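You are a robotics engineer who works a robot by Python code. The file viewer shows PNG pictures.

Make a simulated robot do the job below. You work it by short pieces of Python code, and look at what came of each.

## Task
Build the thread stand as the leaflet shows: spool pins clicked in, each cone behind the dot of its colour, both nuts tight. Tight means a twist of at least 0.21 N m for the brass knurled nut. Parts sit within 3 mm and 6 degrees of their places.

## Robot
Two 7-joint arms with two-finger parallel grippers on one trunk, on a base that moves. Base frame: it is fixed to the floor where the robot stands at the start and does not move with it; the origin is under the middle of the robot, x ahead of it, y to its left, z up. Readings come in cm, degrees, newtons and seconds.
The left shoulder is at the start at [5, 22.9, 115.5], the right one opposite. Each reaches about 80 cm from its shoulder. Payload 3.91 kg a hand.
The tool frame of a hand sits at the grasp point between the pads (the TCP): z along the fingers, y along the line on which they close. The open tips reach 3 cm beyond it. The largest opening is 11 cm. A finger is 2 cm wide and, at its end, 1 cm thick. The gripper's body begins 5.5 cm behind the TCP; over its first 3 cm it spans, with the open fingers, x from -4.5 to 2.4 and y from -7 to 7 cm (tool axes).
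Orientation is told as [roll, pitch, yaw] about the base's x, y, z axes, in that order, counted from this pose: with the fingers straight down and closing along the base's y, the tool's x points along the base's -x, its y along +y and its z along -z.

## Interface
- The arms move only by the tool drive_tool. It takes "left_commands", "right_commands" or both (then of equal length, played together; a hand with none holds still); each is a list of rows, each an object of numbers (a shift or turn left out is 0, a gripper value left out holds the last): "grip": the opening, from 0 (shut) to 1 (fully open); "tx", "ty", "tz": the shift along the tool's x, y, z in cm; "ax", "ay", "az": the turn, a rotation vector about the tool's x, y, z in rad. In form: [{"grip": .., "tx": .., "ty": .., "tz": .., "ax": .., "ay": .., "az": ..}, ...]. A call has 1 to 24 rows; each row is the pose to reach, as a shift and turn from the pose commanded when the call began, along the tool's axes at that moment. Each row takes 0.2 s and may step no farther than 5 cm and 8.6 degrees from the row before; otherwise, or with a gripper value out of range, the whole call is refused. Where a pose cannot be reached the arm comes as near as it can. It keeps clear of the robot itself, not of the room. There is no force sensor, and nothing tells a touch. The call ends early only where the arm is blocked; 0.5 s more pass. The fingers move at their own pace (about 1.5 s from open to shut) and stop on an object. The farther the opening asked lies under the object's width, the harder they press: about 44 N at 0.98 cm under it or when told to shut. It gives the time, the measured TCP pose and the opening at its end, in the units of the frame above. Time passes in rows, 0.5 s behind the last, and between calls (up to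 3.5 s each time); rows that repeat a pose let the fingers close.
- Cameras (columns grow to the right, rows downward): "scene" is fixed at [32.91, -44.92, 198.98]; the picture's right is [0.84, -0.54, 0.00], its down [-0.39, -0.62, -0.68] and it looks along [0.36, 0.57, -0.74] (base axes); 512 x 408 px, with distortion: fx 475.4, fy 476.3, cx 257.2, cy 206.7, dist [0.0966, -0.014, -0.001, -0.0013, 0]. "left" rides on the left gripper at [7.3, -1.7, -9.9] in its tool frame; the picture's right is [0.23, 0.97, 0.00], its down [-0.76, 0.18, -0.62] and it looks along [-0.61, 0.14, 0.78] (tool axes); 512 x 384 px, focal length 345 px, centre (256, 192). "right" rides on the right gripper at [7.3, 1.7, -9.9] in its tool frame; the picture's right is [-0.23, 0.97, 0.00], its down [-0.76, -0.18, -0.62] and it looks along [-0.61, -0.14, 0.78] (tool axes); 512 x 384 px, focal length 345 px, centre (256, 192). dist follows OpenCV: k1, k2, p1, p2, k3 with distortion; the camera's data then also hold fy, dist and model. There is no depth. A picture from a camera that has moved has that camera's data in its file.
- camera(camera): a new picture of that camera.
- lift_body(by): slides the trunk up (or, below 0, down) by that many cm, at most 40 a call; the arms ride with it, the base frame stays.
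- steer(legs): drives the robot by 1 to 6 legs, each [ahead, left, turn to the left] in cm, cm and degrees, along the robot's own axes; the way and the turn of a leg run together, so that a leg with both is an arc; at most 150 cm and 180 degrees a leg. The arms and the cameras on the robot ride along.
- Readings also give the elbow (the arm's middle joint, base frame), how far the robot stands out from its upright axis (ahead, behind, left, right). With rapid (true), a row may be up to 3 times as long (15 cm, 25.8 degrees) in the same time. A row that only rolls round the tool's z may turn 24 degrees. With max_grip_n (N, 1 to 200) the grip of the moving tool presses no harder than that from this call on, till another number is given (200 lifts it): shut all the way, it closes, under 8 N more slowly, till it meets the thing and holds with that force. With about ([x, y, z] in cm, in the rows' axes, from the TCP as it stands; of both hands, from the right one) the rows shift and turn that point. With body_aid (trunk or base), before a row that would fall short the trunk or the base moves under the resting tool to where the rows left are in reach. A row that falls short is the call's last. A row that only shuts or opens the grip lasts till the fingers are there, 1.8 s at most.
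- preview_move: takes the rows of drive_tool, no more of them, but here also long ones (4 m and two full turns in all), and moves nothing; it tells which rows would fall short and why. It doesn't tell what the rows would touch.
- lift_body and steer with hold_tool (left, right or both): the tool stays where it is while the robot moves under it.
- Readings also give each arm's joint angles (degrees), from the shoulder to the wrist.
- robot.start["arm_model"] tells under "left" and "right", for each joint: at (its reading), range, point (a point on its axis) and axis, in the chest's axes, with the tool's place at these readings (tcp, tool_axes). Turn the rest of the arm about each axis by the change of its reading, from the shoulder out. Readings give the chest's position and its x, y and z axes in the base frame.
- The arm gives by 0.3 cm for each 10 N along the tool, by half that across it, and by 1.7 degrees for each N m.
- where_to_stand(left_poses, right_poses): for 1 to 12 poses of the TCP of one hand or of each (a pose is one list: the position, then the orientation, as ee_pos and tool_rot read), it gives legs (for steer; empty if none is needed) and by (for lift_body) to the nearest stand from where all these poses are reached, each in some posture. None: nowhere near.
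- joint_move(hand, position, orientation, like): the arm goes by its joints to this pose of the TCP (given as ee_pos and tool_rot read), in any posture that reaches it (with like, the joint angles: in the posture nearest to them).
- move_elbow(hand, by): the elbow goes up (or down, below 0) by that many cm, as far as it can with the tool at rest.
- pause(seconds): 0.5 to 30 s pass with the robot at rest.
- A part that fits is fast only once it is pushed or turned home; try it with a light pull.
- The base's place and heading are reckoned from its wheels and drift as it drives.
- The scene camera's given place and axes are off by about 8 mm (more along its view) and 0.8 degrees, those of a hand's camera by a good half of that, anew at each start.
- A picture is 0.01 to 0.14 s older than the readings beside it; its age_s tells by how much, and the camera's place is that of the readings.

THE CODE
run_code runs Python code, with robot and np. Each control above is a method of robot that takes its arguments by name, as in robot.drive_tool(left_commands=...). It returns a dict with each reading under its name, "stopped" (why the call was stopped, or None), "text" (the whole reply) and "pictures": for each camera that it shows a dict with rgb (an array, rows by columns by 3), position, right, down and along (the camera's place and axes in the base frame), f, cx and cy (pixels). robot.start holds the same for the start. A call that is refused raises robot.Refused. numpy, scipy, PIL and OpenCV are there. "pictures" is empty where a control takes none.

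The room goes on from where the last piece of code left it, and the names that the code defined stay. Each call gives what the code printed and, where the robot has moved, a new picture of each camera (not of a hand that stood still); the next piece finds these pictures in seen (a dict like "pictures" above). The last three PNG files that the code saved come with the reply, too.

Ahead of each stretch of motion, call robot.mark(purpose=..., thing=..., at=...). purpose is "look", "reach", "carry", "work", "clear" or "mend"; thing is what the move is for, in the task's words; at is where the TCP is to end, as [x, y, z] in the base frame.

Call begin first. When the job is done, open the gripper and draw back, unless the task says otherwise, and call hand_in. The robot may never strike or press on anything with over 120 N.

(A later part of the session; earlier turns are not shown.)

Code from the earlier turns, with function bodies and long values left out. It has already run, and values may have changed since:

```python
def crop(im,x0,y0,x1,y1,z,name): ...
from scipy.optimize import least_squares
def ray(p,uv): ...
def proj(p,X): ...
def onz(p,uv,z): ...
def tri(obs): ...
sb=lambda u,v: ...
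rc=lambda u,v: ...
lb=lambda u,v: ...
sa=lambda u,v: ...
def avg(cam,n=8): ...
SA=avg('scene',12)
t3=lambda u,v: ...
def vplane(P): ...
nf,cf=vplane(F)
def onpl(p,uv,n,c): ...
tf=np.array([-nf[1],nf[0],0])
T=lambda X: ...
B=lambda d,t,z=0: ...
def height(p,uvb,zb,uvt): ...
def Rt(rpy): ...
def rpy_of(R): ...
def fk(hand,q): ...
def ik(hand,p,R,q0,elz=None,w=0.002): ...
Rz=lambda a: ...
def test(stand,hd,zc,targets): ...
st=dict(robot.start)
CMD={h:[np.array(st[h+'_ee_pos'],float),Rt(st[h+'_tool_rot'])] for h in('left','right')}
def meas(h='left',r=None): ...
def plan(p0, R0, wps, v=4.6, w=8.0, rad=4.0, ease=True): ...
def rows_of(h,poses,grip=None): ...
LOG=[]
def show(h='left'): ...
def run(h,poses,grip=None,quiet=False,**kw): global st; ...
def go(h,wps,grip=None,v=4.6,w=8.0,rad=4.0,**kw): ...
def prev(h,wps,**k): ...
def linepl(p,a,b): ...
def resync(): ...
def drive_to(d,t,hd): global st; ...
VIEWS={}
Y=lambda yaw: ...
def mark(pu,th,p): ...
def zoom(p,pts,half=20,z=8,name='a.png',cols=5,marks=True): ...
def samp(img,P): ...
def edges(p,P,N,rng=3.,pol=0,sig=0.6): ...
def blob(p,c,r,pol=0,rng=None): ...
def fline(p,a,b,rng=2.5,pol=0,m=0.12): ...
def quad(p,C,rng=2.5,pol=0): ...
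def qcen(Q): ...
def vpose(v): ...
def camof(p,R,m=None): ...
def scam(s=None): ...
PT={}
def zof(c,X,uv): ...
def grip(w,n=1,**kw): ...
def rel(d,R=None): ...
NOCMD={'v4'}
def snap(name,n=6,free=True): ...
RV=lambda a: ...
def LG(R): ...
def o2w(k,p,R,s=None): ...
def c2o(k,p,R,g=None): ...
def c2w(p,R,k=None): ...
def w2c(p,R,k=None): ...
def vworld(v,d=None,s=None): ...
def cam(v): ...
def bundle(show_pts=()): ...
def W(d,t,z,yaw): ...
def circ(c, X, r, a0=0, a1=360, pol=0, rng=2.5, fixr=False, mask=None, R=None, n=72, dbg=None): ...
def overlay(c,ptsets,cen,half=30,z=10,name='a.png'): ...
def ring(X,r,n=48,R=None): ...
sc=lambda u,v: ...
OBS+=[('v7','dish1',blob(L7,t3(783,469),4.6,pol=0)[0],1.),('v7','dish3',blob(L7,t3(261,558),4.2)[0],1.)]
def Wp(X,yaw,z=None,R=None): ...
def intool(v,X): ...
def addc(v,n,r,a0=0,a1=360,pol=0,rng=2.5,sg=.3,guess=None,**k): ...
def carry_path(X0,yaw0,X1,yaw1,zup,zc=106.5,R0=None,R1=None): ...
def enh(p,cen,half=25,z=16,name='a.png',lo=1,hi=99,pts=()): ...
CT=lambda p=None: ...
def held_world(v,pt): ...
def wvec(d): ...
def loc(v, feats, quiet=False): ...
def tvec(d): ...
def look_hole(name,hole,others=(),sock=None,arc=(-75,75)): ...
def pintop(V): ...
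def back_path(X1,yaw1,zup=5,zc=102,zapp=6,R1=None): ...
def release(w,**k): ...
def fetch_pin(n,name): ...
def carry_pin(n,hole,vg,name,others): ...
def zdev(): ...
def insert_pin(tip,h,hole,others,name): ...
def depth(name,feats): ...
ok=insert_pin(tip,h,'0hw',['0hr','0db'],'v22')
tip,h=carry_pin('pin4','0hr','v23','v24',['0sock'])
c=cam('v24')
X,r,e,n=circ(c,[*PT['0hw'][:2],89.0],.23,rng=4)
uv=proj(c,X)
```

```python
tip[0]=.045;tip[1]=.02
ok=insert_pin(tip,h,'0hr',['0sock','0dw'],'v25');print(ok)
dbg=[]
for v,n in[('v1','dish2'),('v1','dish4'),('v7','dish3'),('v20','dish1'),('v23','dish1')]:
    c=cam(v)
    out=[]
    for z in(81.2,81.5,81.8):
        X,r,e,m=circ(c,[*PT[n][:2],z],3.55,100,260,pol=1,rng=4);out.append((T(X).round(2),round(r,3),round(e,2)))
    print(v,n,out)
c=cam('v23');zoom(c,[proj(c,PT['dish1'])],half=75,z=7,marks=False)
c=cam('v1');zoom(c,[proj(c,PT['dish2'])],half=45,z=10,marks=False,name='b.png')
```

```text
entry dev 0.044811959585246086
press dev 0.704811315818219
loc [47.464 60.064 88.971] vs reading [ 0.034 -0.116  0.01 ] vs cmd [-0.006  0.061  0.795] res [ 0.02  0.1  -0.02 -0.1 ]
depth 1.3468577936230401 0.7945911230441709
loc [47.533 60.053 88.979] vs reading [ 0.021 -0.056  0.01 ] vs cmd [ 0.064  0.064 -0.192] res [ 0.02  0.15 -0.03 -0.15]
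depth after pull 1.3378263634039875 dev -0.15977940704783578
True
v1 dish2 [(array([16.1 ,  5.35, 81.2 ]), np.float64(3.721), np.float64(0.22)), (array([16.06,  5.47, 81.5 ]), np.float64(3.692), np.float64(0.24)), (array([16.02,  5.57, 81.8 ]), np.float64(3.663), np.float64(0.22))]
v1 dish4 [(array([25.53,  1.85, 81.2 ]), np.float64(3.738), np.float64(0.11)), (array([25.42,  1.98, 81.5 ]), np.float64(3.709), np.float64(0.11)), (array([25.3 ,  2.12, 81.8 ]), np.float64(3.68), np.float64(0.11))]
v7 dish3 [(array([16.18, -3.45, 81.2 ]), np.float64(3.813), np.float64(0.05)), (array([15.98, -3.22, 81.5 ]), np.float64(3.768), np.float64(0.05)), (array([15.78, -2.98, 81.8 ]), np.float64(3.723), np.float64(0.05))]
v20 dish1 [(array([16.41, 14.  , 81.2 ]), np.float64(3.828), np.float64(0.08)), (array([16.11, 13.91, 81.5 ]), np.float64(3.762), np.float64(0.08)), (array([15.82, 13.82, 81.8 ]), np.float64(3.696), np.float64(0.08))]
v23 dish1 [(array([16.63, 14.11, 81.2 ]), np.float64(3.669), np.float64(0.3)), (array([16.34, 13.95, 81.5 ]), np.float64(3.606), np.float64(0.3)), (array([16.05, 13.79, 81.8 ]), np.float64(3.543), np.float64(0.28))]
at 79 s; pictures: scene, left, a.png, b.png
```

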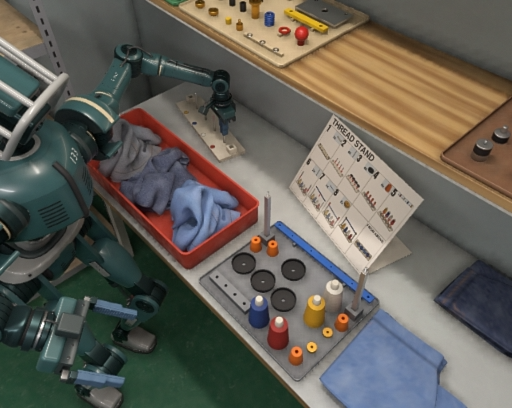

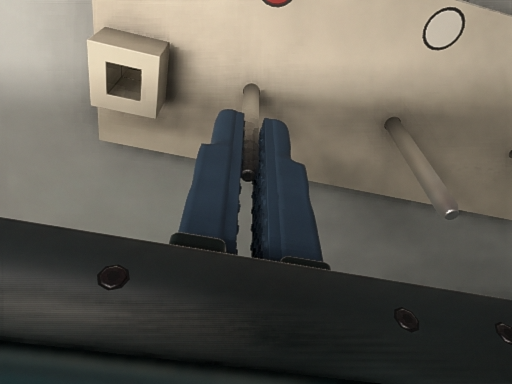

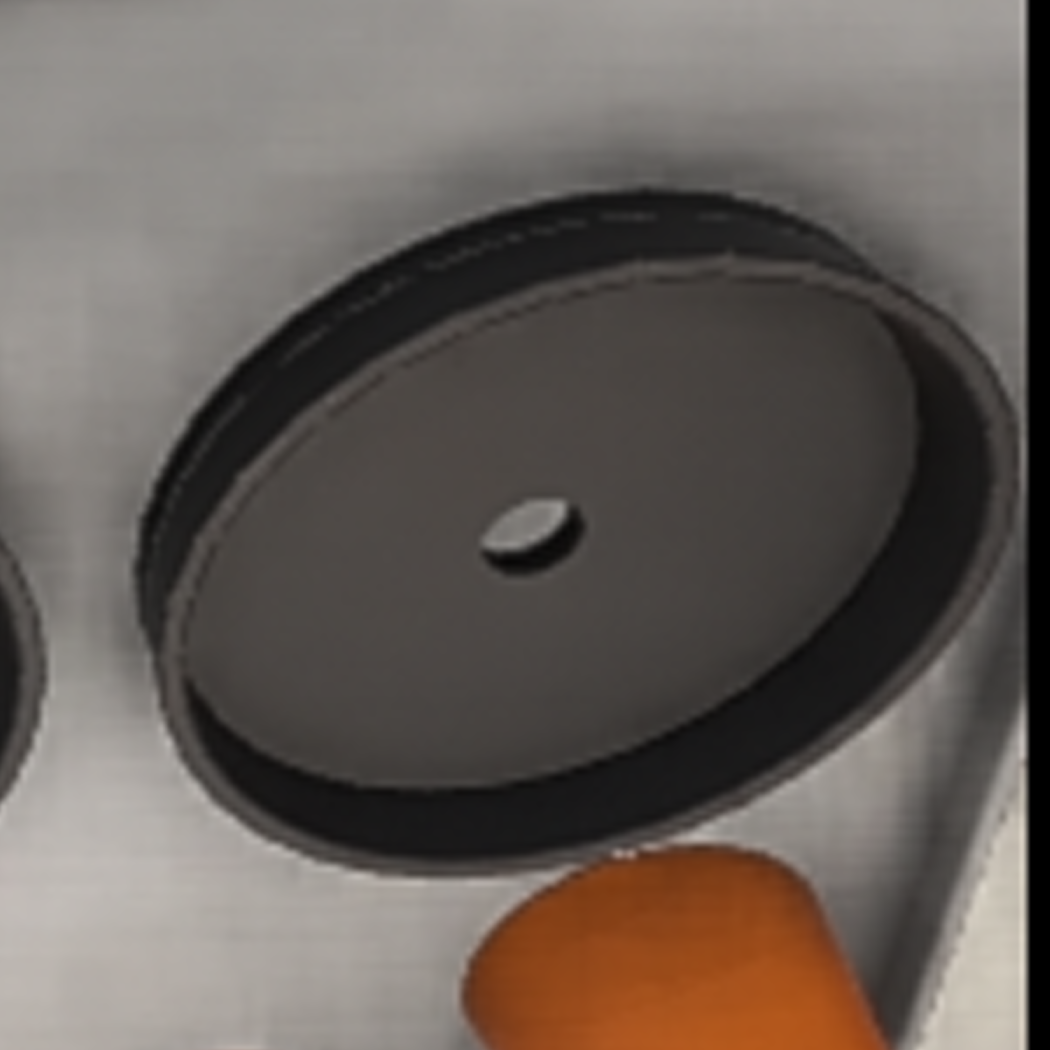

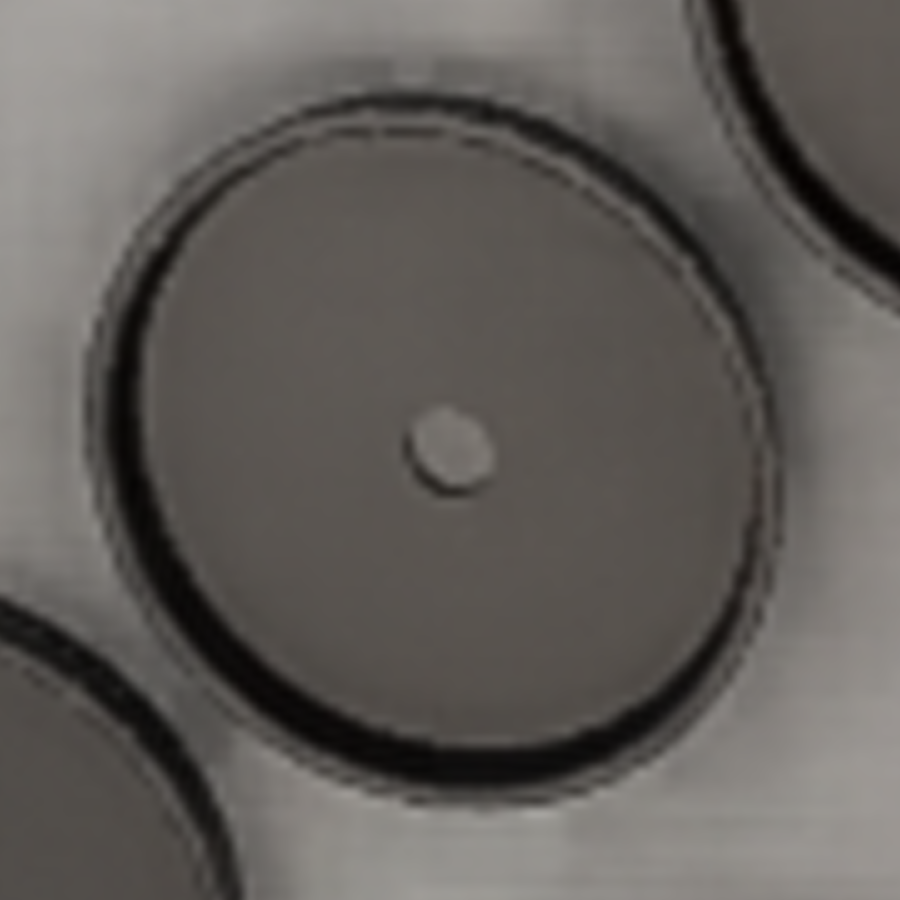

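```python
def arcpts(v,X,r,a0,a1,pol=0,rng=2.5,mask=None):
    c=cam(v) if isinstance(v,str) else v;dbg=[];circ(c,X,r,a0,a1,pol,rng,dbg=dbg,mask=mask);return c,dbg[0]
def rayres(c,E,X,r):
    o=c['position'];D=((E[:,0]-256)/345)[:,None]*c['right']+((E[:,1]-192)/345)[:,None]*c['down']+c['along']
    P=o+D*((X[2]-o[2])/D[:,2])[:,None];return np.linalg.norm(P[:,:2]-X[:2],axis=1)-r
d1=PT['dish1'][:2];d3=PT['dish3'][:2]
S_=[]
for v,k,cxy in[('v20',0,d1),('v23',0,d1),('v7',1,d3),('v1',2,PT['dish2'][:2])]:
    S_.append(('top',k,arcpts(v,[*cxy,81.65],3.73,*((200,270) if v in('v23',) else (110,250)),pol=1,rng=2)))
    S_.append(('bot',k,arcpts(v,[*cxy,80.3],3.73,-50,40,pol=1,rng=2.5)))
    S_.append(('hole',k,arcpts(v,[*cxy,80.6],.45,0,360,pol=0,rng=1.5)))
def f(x):
    out=[]
    for kind,k,(c,E) in S_:
        z,r={'top':(x[6],x[9]),'bot':(x[7],x[9]),'hole':(x[8],x[10])}[kind]
        if kind=='hole':continue
        out.append(rayres(c,E,np.array([x[2*k],x[2*k+1],z]),r))
    return np.concatenate(out)
r=least_squares(f,[*d1,*d3,*PT['dish2'][:2],81.65,80.3,80.6,3.73,.45],loss='soft_l1',f_scale=.02);x=r.x
print([T([x[2*k],x[2*k+1],0]) for k in range(3)],x[6:],np.median(np.abs(r.fun)))
c=cam('v23');X=np.array([x[0],x[1],0]);print(circ(c,X+[0,0,80.6],.45,100,260,pol=1,rng=2),zof(c,X+[0,0,80.6],proj(c,circ(c,X+[0,0,80.6],.45,100,260,pol=1,rng=2)[0])))
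Sc=dict(scam(),rgb=SA['rgb'])
for n,uv,z in[('blue',sc(542,535),91.6),('red',sc(742,742),91.6),('yellow',sb(635,594),91.6),('white',sb(726,514),91.6),('ins4',sb(534,857),84.4),('nut1',sb(609,834),81.8),('nut2',sb(689,761),81.8),('studR',(320+503/11,255+148/11),102.95),('barR',sb(892,584),82.5)]:
    X=onz(Sc,uv,z);PT['s_'+n]=X;print(n,T(X))
for n in('ins1','ins2','ins3','stud','dish4','blue'):print(n,T(PT[n]))
```

```text
numpy/_core/fromnumeric.py:3860: RuntimeWarning: Mean of empty slice.
  return _methods._mean(a, axis=axis, dtype=dtype,
numpy/_core/_methods.py:144: RuntimeWarning: invalid value encountered in scalar divide
  ret = ret.dtype.type(ret / rcount)
[array([13.385, 12.475,  0.   ]), array([14.189, -1.093,  0.   ]), array([15.692,  6.367,  0.   ])] [84.131 83.334 79.477  3.406  0.45 ] 0.025949478252977443
(array([72.825, 25.996, 80.6  ]), np.float64(0.5025812843136686), np.float64(0.18636316256752222), np.int64(48)) 80.63920393037279
blue [ 6.77  -2.824 91.6  ]
red [  6.429 -10.566  91.6  ]
yellow [ 17.733 -13.075  91.6  ]
white [ 24.9   -13.077  91.6  ]
ins4 [  6.346 -17.355  84.4  ]
nut1 [ 11.139 -18.402  81.8  ]
nut2 [ 17.328 -18.509  81.8  ]
studR [ 26.908 -19.299 102.95 ]
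barR [ 33.519 -19.261  82.5  ]
ins1 [22.966 16.085 84.371]
ins2 [25.683 11.423 84.371]
ins3 [ 22.208 -19.3    84.371]
stud [ 27.523  15.753 102.866]
dish4 [25.374  2.014 80.618]
blue [ 6.772 -2.771 91.524]
at 79 s; pictures: none, as the robot has not moved
```

```python
for kind,k,(c,E) in S_:
    if kind=='hole':continue
    cxy=[d1,d3,PT['dish2'][:2]][k]
    print(kind,k,least_squares(lambda z:rayres(c,E,np.array([*cxy,z[0]]),3.73),[81.]).x)
OBST={'postL':(PT['stud'],1.0,103.),'postR':(PT['s_studR'],1.0,103.)}
for n in('blue','red','yellow','white'):OBST[n]=(PT['s_'+n],2.5,89.6);OBST[n+'_t']=(PT['s_'+n],1.0,91.7)
for n,k in[('ins1','ins1'),('ins2','ins2'),('ins3','ins3'),('ins4','s_ins4')]:OBST[n]=(PT[k],1.55,84.5)
for i in(1,2,3,4):OBST[f'dish{i}']=(PT[f'dish{i}'],3.75,81.7)
def boxpts(x0,x1,y0,y1,z0,z1,s=.5):
    g=[np.linspace(a,b,max(2,int((b-a)/s)+1)) for a,b in((x0,x1),(y0,y1),(z0,z1))];return np.stack(np.meshgrid(*g),-1).reshape(-1,3)
def handpts(w):
    P={'fing':np.vstack([boxpts(-1,1,w/2,w/2+1.1,0,3),boxpts(-1.1,1.1,w/2,w/2+1.6,-5.5,0)])};P['fing']=np.vstack([P['fing'],P['fing']*[1,-1,1]])
    P['body']=np.vstack([boxpts(-2.4,2.4,-7,7,-8.5,-5.5),boxpts(-2.4,2.4,-5.5,5.5,-11.5,-8.5),boxpts(-4.6,-2.4,-2,2,-9.5,-5.5)])
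    P['cam']=np.vstack([boxpts(5.6,9.8,-3.5,.3,-12.6,-8.2),boxpts(2.4,6,-2,.5,-13.5,-11)])
    P['wrist']=np.vstack([ring([0,0,z],3.8,24) for z in np.arange(-15,-11,1.)]+[ring([0,0,z],4.8,24) for z in np.arange(-22.5,-15,1.)])
    return P
def clear(p,R,w,skip=(),q=None,top=4):
    parts={k:p+P@R.T for k,P in handpts(w).items()};out=[]
    if q is not None:
        C=np.array(st['chest position']);A=np.array(st['chest axes']).T;pts=C+fk('left',q)[2]@A.T
        u=np.linspace(0,1,25)[:,None];parts['fore']=(pts[3]*(1-u)+pts[5]*u,4.3);parts['upper']=(pts[1]*(1-u)+pts[3]*u,5.)
    for k,P in parts.items():
        rr=0
        if isinstance(P,tuple):P,rr=P
        for n,(X,r,zt_) in OBST.items():
            if n in skip:continue
            dr=np.linalg.norm(P[:,:2]-X[:2],axis=1)-r;dz=P[:,2]-zt_
            d=np.where((dr<0)&(dz<0),np.maximum(dr,dz),np.hypot(np.maximum(dr,0),np.maximum(dz,0)));out.append((round(float(d.min()-rr),1),k,n))
        Tt=np.stack([P@nf-cf,P@tf,P[:,2]],1)
        for n,lo,hi in[('bin',(1,23.5,80),(30.9,94,89.7)),('cloth',(4,28,80),(28,92,95)),('shelf',(33.3,-70,133.7),(70,130,140)),('strip',(34.5,-45,132.5),(38.5,130,140))]:
            d=np.linalg.norm(np.maximum(0,np.maximum(np.array(lo)-Tt,Tt-np.array(hi))),axis=1);out.append((round(float(d.min()-rr),1),k,n))
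    return sorted(out)[:top]
def simq(poses,q=None):
    q=np.array(st['left_joint angles'],float) if q is None else q;C=np.array(st['chest position']);A=np.array(st['chest axes']).T;Q=[]
    for p,R in poses:
        q,e=ik('left',A.T@(p-C),A.T@R,q,w=.01);Q.append(q)
    return Q
for yaw in(-100,-110,-120,-130):
    print(yaw,clear(np.array([*d1,83.7]),Y(yaw),9,skip=['dish1']))
X=np.array([*d1,83.75]);wp=back_path(X,-115,zup=6,zc=101,zapp=8)
p,R=c2w(*CMD['left']);wp=[w2c(p+[0,0,6],R),W(33,46,101,-45),W(17,24,100,-95),Wp(X+[0,0,8],-115),Wp(X,-115)]
ps=plan(*CMD['left'],wp,v=4.85,rad=6);Q=simq(ps);print(len(ps),Q[-1].round(0))
for (p,R),q in list(zip(ps,Q))[-9:]:print(T(p).round(1),clear(p,R,9,['dish1'],q,2))
prev('left',wp,v=4.85,rad=6)
```

```text
top 0 [81.658]
bot 0 [77.351]
top 0 [81.721]
bot 0 [80.17]
top 1 [81.607]
bot 1 [80.557]
top 2 [81.26]
bot 2 [80.793]
-100 [(0.8, 'fing', 'ins1'), (2.2, 'cam', 'bin'), (2.4, 'fing', 'ins2'), (3.3, 'body', 'postL')]
-110 [(1.8, 'fing', 'ins1'), (2.2, 'cam', 'bin'), (2.3, 'fing', 'ins2'), (3.4, 'fing', 'dish2')]
-120 [(2.2, 'cam', 'bin'), (2.4, 'fing', 'ins2'), (2.6, 'fing', 'dish2'), (2.8, 'fing', 'ins1')]
-130 [(1.8, 'fing', 'dish2'), (2.2, 'cam', 'bin'), (2.9, 'fing', 'ins2'), (3.3, 'body', 'bin')]
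18 [ 74.  34. -89.  82.  78. -81.  -1.]
[ 23.6  32.7 100.4] [(2.4, 'fing', 'cloth'), (7.7, 'fing', 'bin')]
[ 21.1  29.2 100.2] [(2.2, 'fing', 'cloth'), (7.5, 'fing', 'bin')]
[18.8 25.7 99.8] [(2.2, 'fing', 'cloth'), (7.1, 'body', 'postL')]
[17.3 22.2 98.3] [(3.9, 'body', 'postL'), (4.1, 'fing', 'cloth')]
[16.6 18.5 95.7] [(3.3, 'body', 'postL'), (4.0, 'fing', 'bin')]
[16.2 15.1 92.6] [(3.0, 'body', 'postL'), (4.6, 'fing', 'postL')]
[16.1 13.7 88.5] [(2.7, 'fing', 'ins1'), (2.8, 'fing', 'ins2')]
[16.1 13.6 85.2] [(2.2, 'fing', 'ins2'), (2.6, 'fing', 'ins1')]
[16.1 13.6 83.8] [(2.1, 'fing', 'ins2'), (2.3, 'cam', 'bin')]
18 rows
every row is in reach
at 79 s; pictures: scene
```

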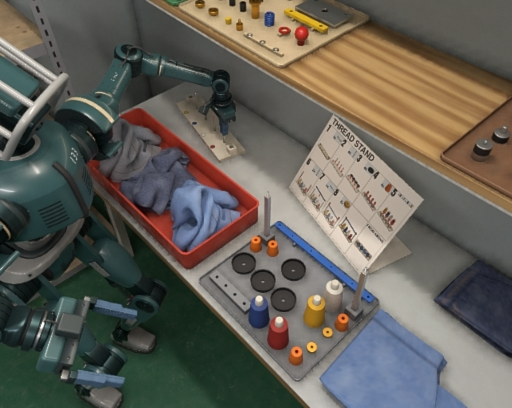

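```python
release(2.2)
X=np.array([*d1,83.8])
p,R=c2w(*CMD['left']);wp=[w2c(p+[0,0,6],R),W(32,47,102,-45),W(14,25,101,-95),Wp(X+[0,0,8],-115),Wp(X,-115)]
ps=plan(*CMD['left'],wp,v=4.85,rad=6)
mark('reach','dish',wp[-1][0]);run('left',ps,9.0)
V=snap('v26');crop(V['rgb'],50,0,450,280,3,'a.png')
c=cam('v26');print(proj(c,PT['dish1']))
```

```text
left t 83.5 pos [75.19 27.61 83.87] rpy [-0.8, 0.1, -104.8] w 9.01 dev [-0.148  0.101  0.062] q [ 74.  34. -89.  81.  78. -80.  -1.] elbT [ 26.  41. 108.] stop None
[248.967 135.152]
at 84 s; pictures: scene, left, a.png
```

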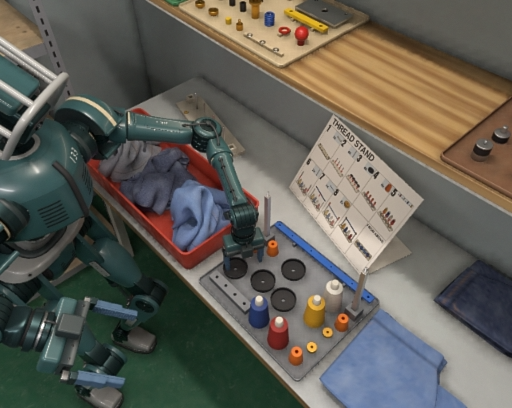

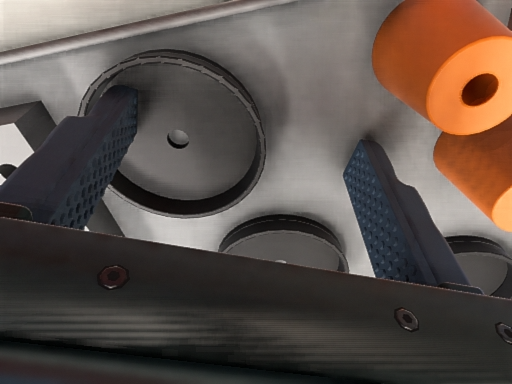

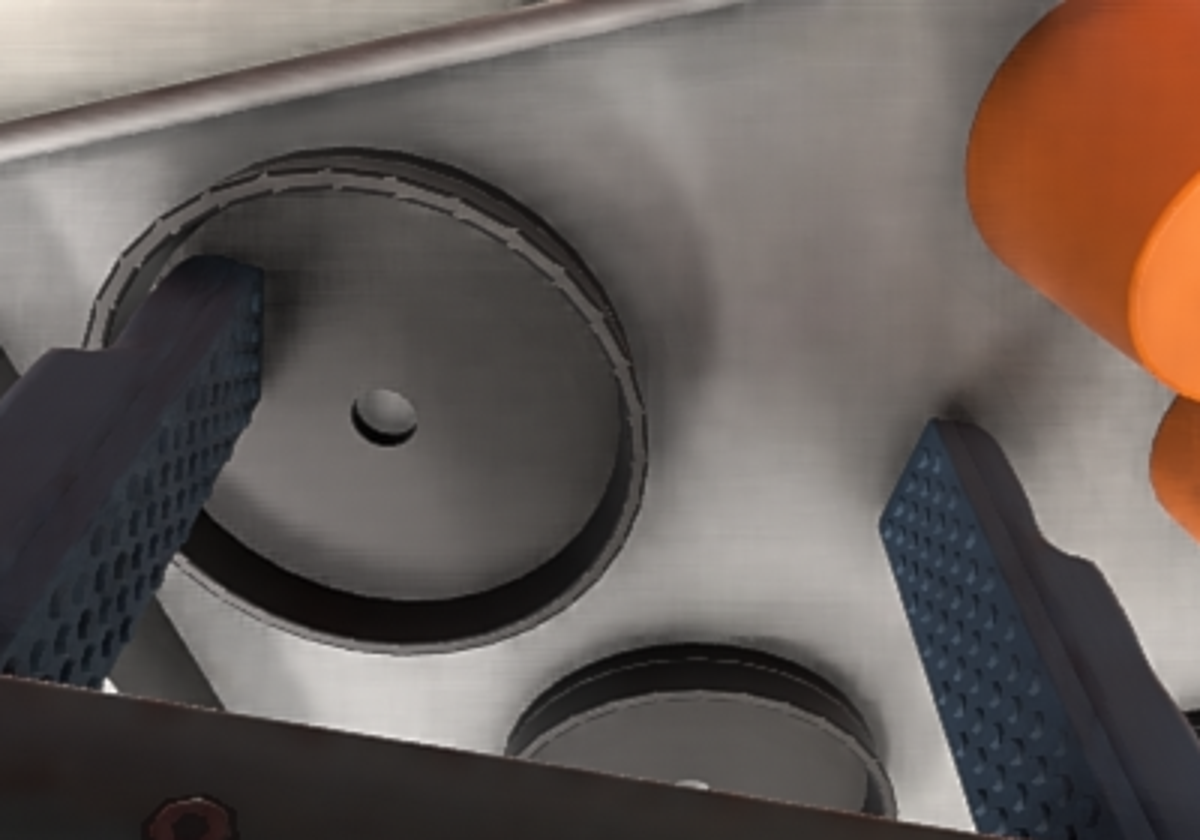

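```python
c=cam('v26');V=VIEWS['v26']
for n in('ins1','dish2','dish4','rk1'):print(n,proj(c,PT[n]))
print('hole',T(onz(c,(178,139),80.62)),'was',T(PT['dish1']),'tcp',T(vworld('v26')[0]))
for r in LOG[-3:]:print(r['time_s'],r['left_ee_pos'],r['left_gripper_width'],r['chest position'])
print(LOG[-1]['text']);print(len(ps),[T(p).round(1) for p,R in ps[-7:]])
X=onz(c,(178,139),80.62)
im2=overlay(c,[proj(c,ring([*X[:2],81.68],3.73,90)),proj(c,ring([*X[:2],80.3],3.73,90)),proj(c,ring([*PT['dish2'][:2],81.68],3.73,90))],(190,150),half=130,z=4)
S1=avg('scene',6);crop(S1['rgb'],195,210,315,330,8,'b.png')
```

```text
ins1 [476.153  90.452]
dish2 [280.023 262.934]
dish4 [443.754 279.891]
rk1 [ 14.647 173.861]
hole [12.889 14.271 80.62 ] was [15.945 13.87  80.617] tcp [16.017 13.944 83.87 ]
78.6 [98.0, 78.7, 89.01] 0.67 [31.35, 59.72, 115.39]
79.2 [98.08, 78.39, 89.27] 2.16 [31.31, 59.7, 115.43]
83.5 [75.19, 27.61, 83.87] 9.01 [31.19, 59.74, 115.56]
time_s: 83.5
left_ee_pos: [75.19, 27.61, 83.87]
left_tool_rot: [-0.8, 0.1, -104.8]
left_gripper_width: 9.01
left_joint angles: [73.9, 33.6, -88.8, 81.4, 78.4, -80.5, -1.3]
left_elbow: [80.42, 56.67, 108.16]
right_ee_pos: [33.17, -0.27, 122.8]
right_tool_rot: [0.1, -61.8, -32.2]
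right_gripper_width: 10.99
right_joint angles: [88.0, 79.1, -55.8, 111.5, -90.6, 59.5, -166.9]
right_elbow: [-4.79, 19.22, 116.79]
left joints allow a turn about the tool's z of: [170.0, -200.0]
trunk travel left (down, up): [-37.4, 12.9]
robot x, y, heading: [31.14, 59.69, -54.6]
stands out: [57.6, 29.5, 44.7, 59.5]
chest position: [31.19, 59.74, 115.56]
chest axes: [[0.5777, -0.8162, -0.0006], [0.8162, 0.5777, -0.0001], [0.0004, -0.0004, 1.0]]
19 [array([ 15.3,  25. , 100.2]), array([14.8, 21.6, 98.3]), array([15.3, 18.1, 95.5]), array([15.9, 14.9, 92.4]), array([16.1, 13.7, 88.4]), array([16.1, 13.6, 85.2]), array([16.1, 13.6, 83.8])]
at 84 s; pictures: a.png, b.png
```

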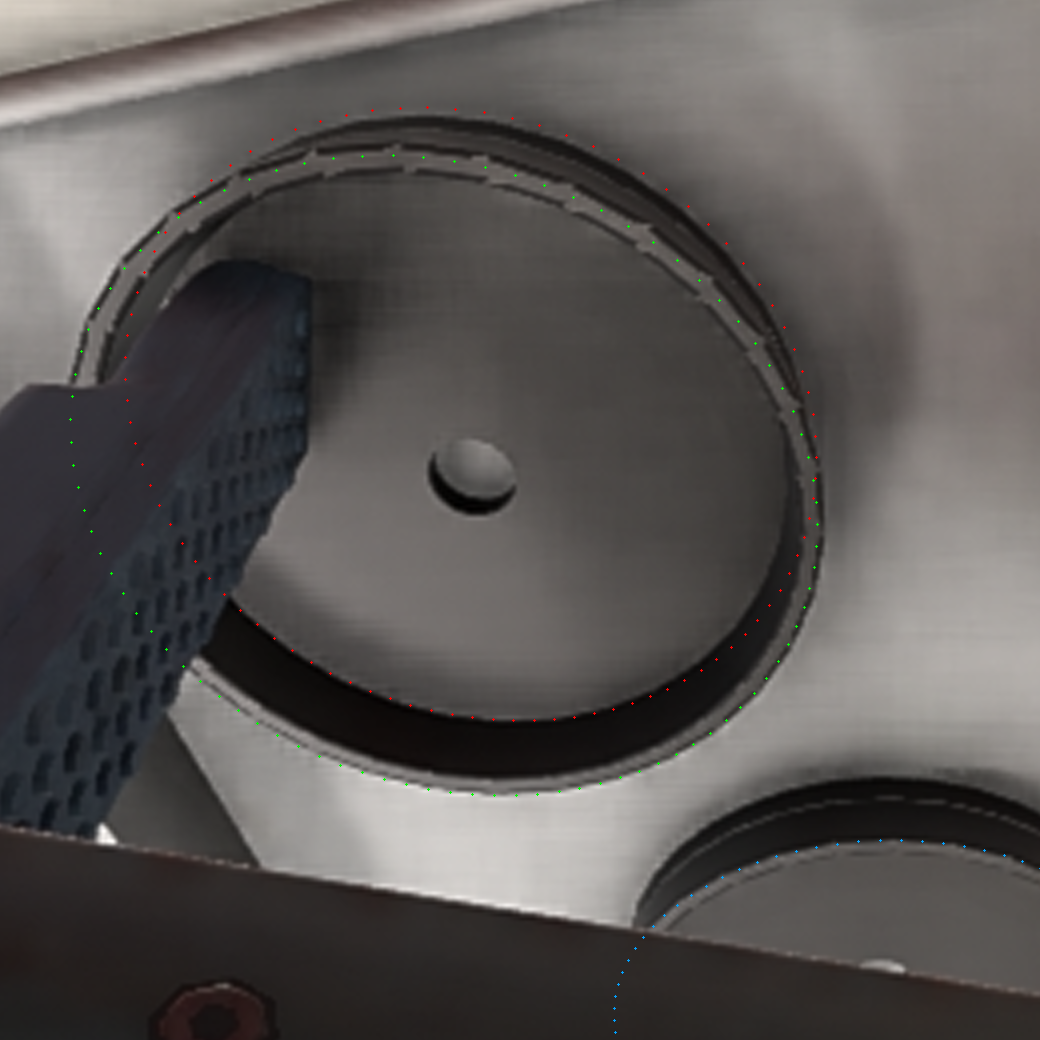

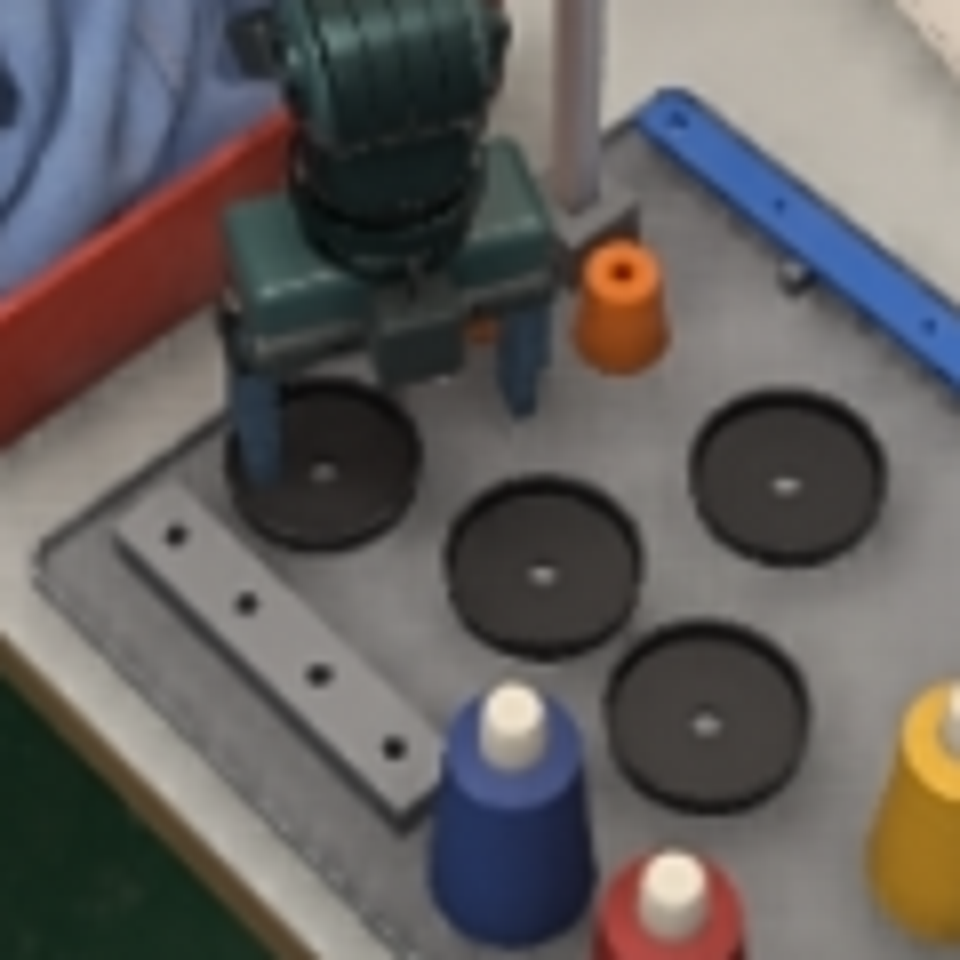

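```python
OBS+=[('v26','ins1',proj(c,circ(c,PT['ins1'],.45,pol=1,rng=4)[0]),.3)]
NOCMD.add('v26')
X,r,e,n=circ(c,[*onz(c,(178,139),80.75)[:2],81.68],3.73,100,215,pol=1,fixr=True);print(T(X),e)
dl=intool('v26',X);print(dl)
d=tvec([dl[0],dl[1]+3.6,0])+[0,0,.28]
mark('mend','dish',CMD['left'][0]+d)
run('left',[rel([0,0,.28]),rel(d)],[9,7.5],quiet=True)
grip(0,max_grip_n=20)
V=snap('v27',free=False);crop(V['rgb'],50,0,450,280,3,'a.png')
```

```text
[12.885 14.296 81.68 ] 0.1062087663904517
[-1.01  -2.961  2.224]
left t 88.6 pos [75.55 26.39 84.15] rpy [0.2, -0.3, -104.5] w 0.32 dev [-0.151  0.02   0.061] q [ 74.  32. -88.  79.  78. -81.  -2.] elbT [ 26.  40. 108.] stop None
at 89 s; pictures: scene, left, a.png
```

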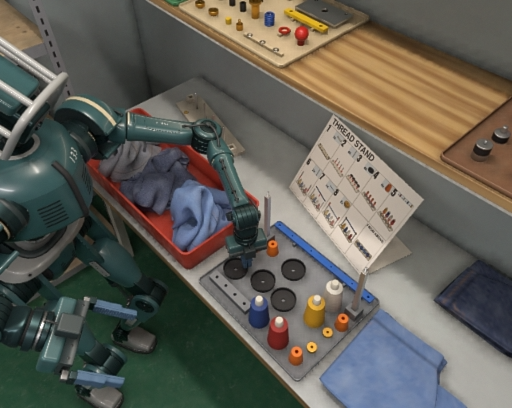

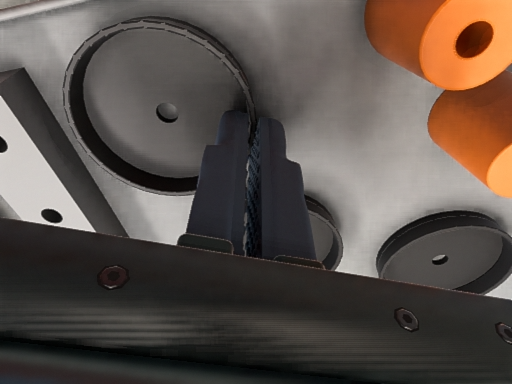

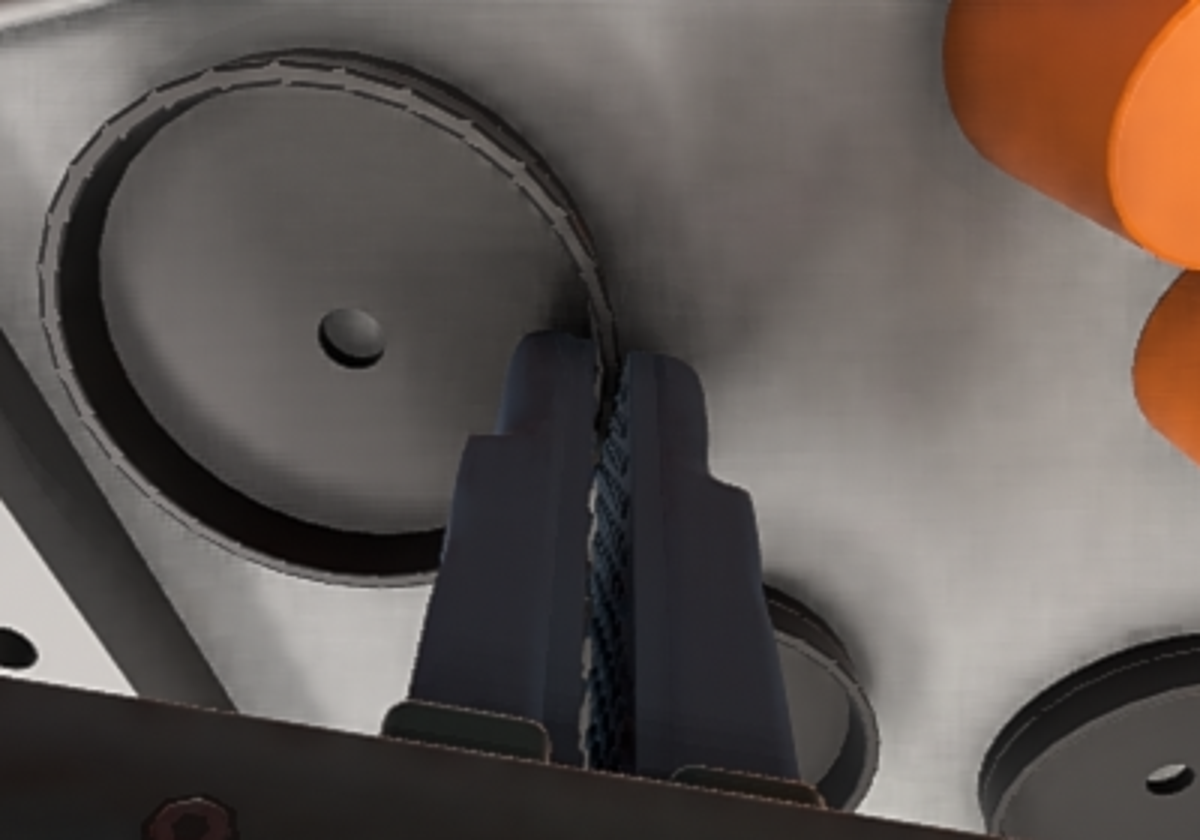

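```python
def ringfit(c,X,r,arcs,R=None,rng=2.5,pol=0,free=(0,1,2),extra=None):
    # 3D ring of known radius; free: 0-2 centre, 3-4 tilt
    R=np.eye(3) if R is None else R;X=np.array(X,float);e=R.T@(c['position']-X);e[2]=0;e/=np.linalg.norm(e);e2=np.array([-e[1],e[0],0])
    th=np.radians(np.concatenate([np.arange(a,b,2.) for a,b in arcs]));U=np.cos(th)[:,None]*e+np.sin(th)[:,None]*e2;V_=-np.sin(th)[:,None]*e+np.cos(th)[:,None]*e2
    k=np.zeros(5)
    def pts(k,dv=0):return proj(c,X+k[:3]+(r*U+dv*V_)@(RV([k[3],k[4],0])@R).T)
    for it in range(4):
        P=pts(k);Tn=pts(k,1e-3)-P;N=np.stack([Tn[:,1],-Tn[:,0]],1);N/=np.linalg.norm(N,axis=1)[:,None];N*=np.sign(((P-proj(c,X+k[:3]))*N).sum(1))[:,None]
        E,g=edges(c,P,N,rng if it<2 else 1.5,pol);ok=g>0
        def f(z):
            kk=k.copy();kk[list(free)]=z;return ((pts(kk)-E)*N).sum(1)[ok]
        s=least_squares(f,k[list(free)],loss='soft_l1',f_scale=.2);k[list(free)]=s.x
    return X+k[:3],k[3:],np.median(np.abs(s.fun)),E[ok]
ct=CT(VIEWS['v27'])
p,R=vworld('v27');zr=(R.T@(np.array([*p[:2],81.68])-p))[2];print(zr)
X,r,e,n=circ(ct,onz(ct,(167,112.7),zr+.85),.5,pol=0,rng=2);print('hole',X,r,e)
for fr in[(0,1),(0,1,2),(0,1,2,3,4)]:
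    a=ringfit(ct,[X[0],X[1],zr],3.73,[(-160,-30),(30,50)] ,pol=0,free=fr,rng=2);print(a[:3])
overlay(ct,[a[3],proj(ct,ring([X[0],X[1],zr],3.73,90)),proj(ct,ring(X,r))],(165,110),half=110,z=5)
```

```text
2.574928374329835
hole [ 0.018 -3.501  3.425] 0.4580804368950653 0.06476679936986751
(array([ 0.038, -3.492,  2.575]), array([0., 0.]), np.float64(0.4887002932614143))
(array([-0.075, -3.609,  2.816]), array([0., 0.]), np.float64(0.3046150996437302))
(array([-0.024, -3.535,  2.607]), array([-0.857,  4.265]), np.float64(0.2930357931865144))
at 89 s; pictures: a.png
```

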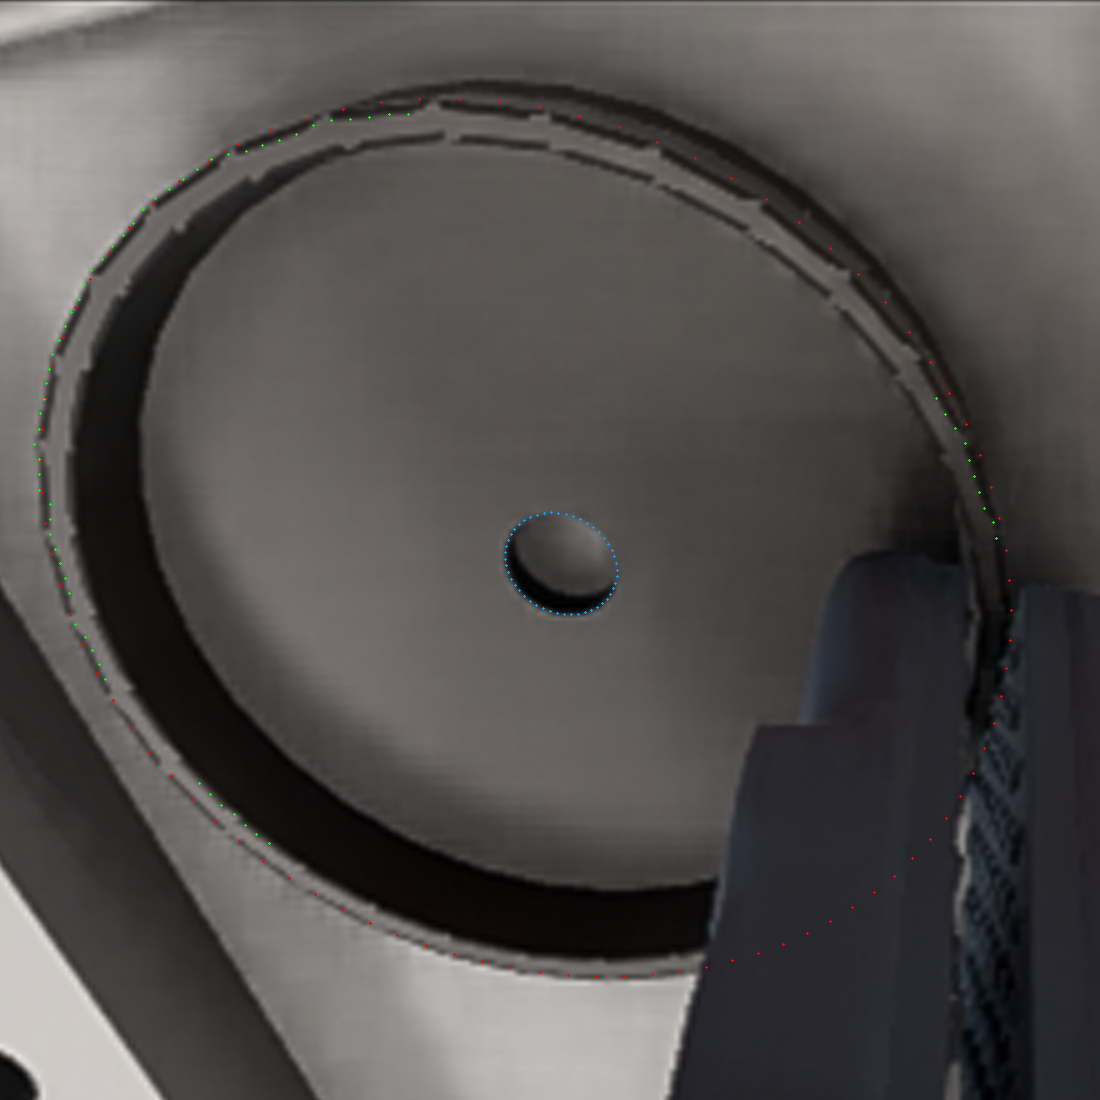

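```python
mark('mend','dish',CMD['left'][0]-[0,0,.28])
run('left',[rel([0,0,0]),rel([0,0,-.28])],0.8,quiet=True)
grip(0,max_grip_n=30)
V=snap('v28',free=False);ct=CT(V)
p,R=vworld('v28');zr=(R.T@(np.array([*p[:2],81.68])-p))[2];print(zr)
X,r,e,n=circ(ct,[.02,-3.5,zr+.85],.46,pol=0,rng=4);print('hole',X,r,e);DH=X.copy()
overlay(ct,[proj(ct,ring([X[0],X[1],zr],3.73,90)),proj(ct,ring(X,r))],(165,110),half=110,z=4)
for n in('hy','hb','hw','hr'):PT['top'+n[1]]=PT['0'+n]+[0,0,7.45]
OBST.pop('dish1')
tgt=PT['topy']+[0,0,1.2+.33]-Y(50)@DH
wp=[rel([0,0,8]),W(12,21,101,-100),W(19,38,103,-55),W(40,68,101,20),Wp(tgt+[0,0,4],50),Wp(tgt,50)]
ps=plan(*CMD['left'],wp,v=4.85,w=8.3,rad=6);Q=simq(ps);print(len(ps),Q[-1].round(0))
print(min(clear(p,R,.3,[],q,1) for (p,R),q in zip(ps,Q)))
prev('left',wp,v=4.85,w=8.3,rad=6)
```

```text
left t 91.3 pos [75.54 26.32 84.03] rpy [-0.1, -0.2, -104.5] w 0.31 dev [-0.161 -0.05   0.221] q [ 74.  32. -88.  78.  78. -81.  -2.] elbT [ 26.  41. 108.] stop None
2.4365343605431073
hole [-0.02  -3.482  3.287] 0.46106012993077394 0.07322207586785542
26 [ 94. 121. -96.  55.  89. -87.  49.]
[(2.4, 'fing', 'dish2')]
26 rows
every row is in reach
at 91 s; pictures: scene, a.png
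```

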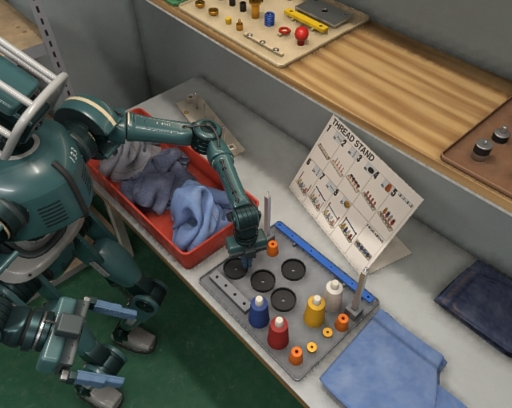

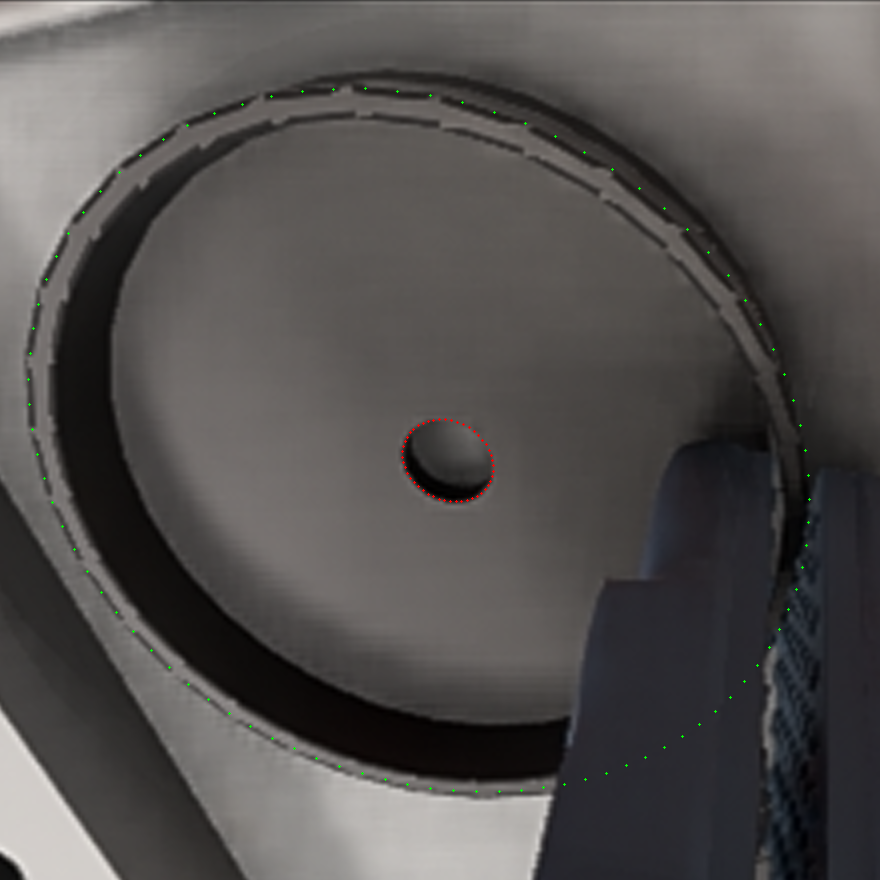

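```python
mark('carry','dish',wp[-1][0])
go('left',[rel([0,0,6])],0,v=3.5)
V=snap('v29');ct=CT(V)
X,r,e,n=circ(ct,DH,.46,pol=0,rng=4);print('hole',X,r,e)
overlay(ct,[proj(ct,ring([DH[0],DH[1],zr],3.73,90)),proj(ct,ring(DH,r))],(165,110),half=110,z=4)
```

```text
left t 92.5 pos [75.5  26.4  89.78] rpy [0.1, -0.1, -104.5] w 0.24 dev [-0.201  0.03  -0.029] q [ 79.  33. -85.  82.  81. -87.  -1.] elbT [ 26.  41. 111.] stop None
hole [ 0.303 -3.243  3.287] 0.35259291213251537 0.5206478273770435
at 93 s; pictures: scene, left, a.png
```

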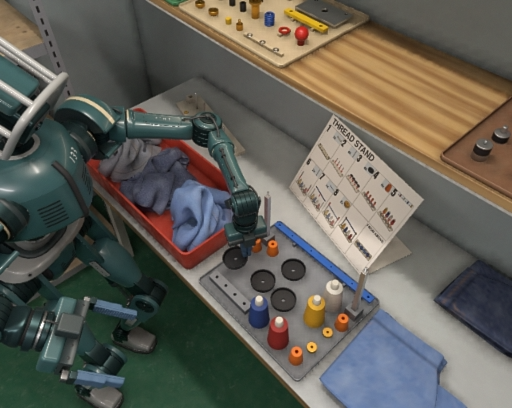

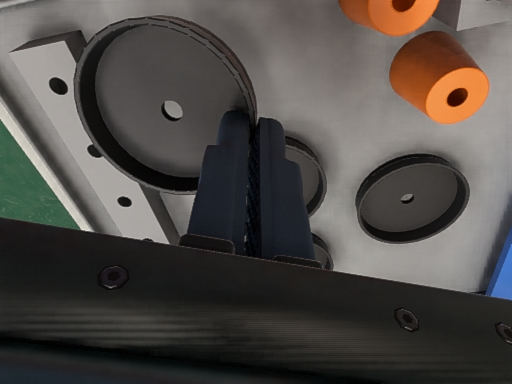

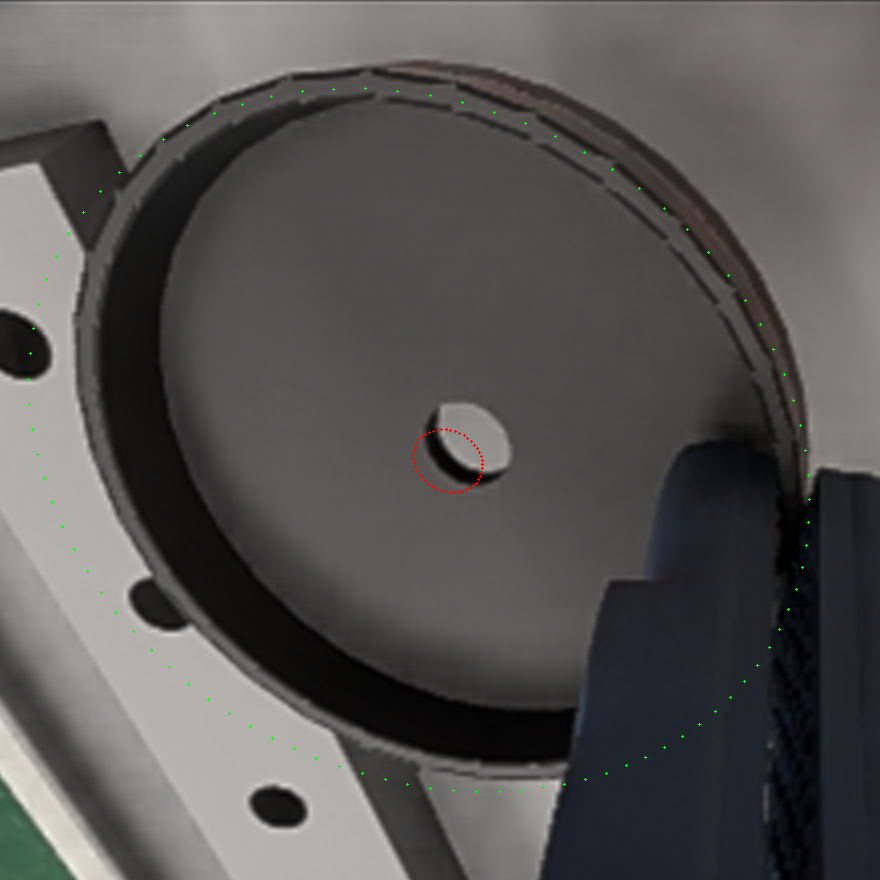

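```python
Xd=B(15.4,13.7,0);Rk=Y(-115)
h=Xd-Rk@[0,-3.5,0];h[2]=84.1
print(clear(h,Rk,1.2))
mark('mend','dish',Wp(h,-115)[0])
go('left',[Wp(h+[0,0,2],-115),Wp(h,-115)],0,v=2.5,rad=2,quiet=True)
grip(1.2,max_grip_n=200,quiet=True)
X=Xd+[0,0,85.8]
ps=plan(*CMD['left'],[Wp(h+[0,0,2.2],-115),Wp(X,-115)],v=1.6,rad=1)
run('left',ps,[1.2,1.2]+[9.2]*(len(ps)-2))
V=snap('v30');c=cam('v30');print(len(ps))
Xh,r,e,n=circ(c,Xd+[0,0,80.83],.46,rng=5);print(T(Xh),r,e,intool('v30',Xh),st['left_gripper_width'])
overlay(c,[proj(c,ring([Xh[0],Xh[1],81.68],3.73,90)),proj(c,ring(Xh,r))],(250,125),half=125,z=4)
```

```text
[(2.6, 'fing', 'dish2'), (2.7, 'fing', 'ins1'), (2.8, 'cam', 'bin'), (3.2, 'fing', 'ins2')]
left t 96.2 pos [74.76 27.35 85.79] rpy [0.1, -0.2, -104.6] w 9.15 dev [-0.073  0.106 -0.018] q [ 76.  34. -88.  84.  79. -83.   0.] elbT [ 26.  41. 109.] stop None
6
[15.422 13.656 80.83 ] 0.45876416051787094 0.0671374239613115 [-0.03  -0.026  4.982] 9.15
at 96 s; pictures: scene, left, a.png
```

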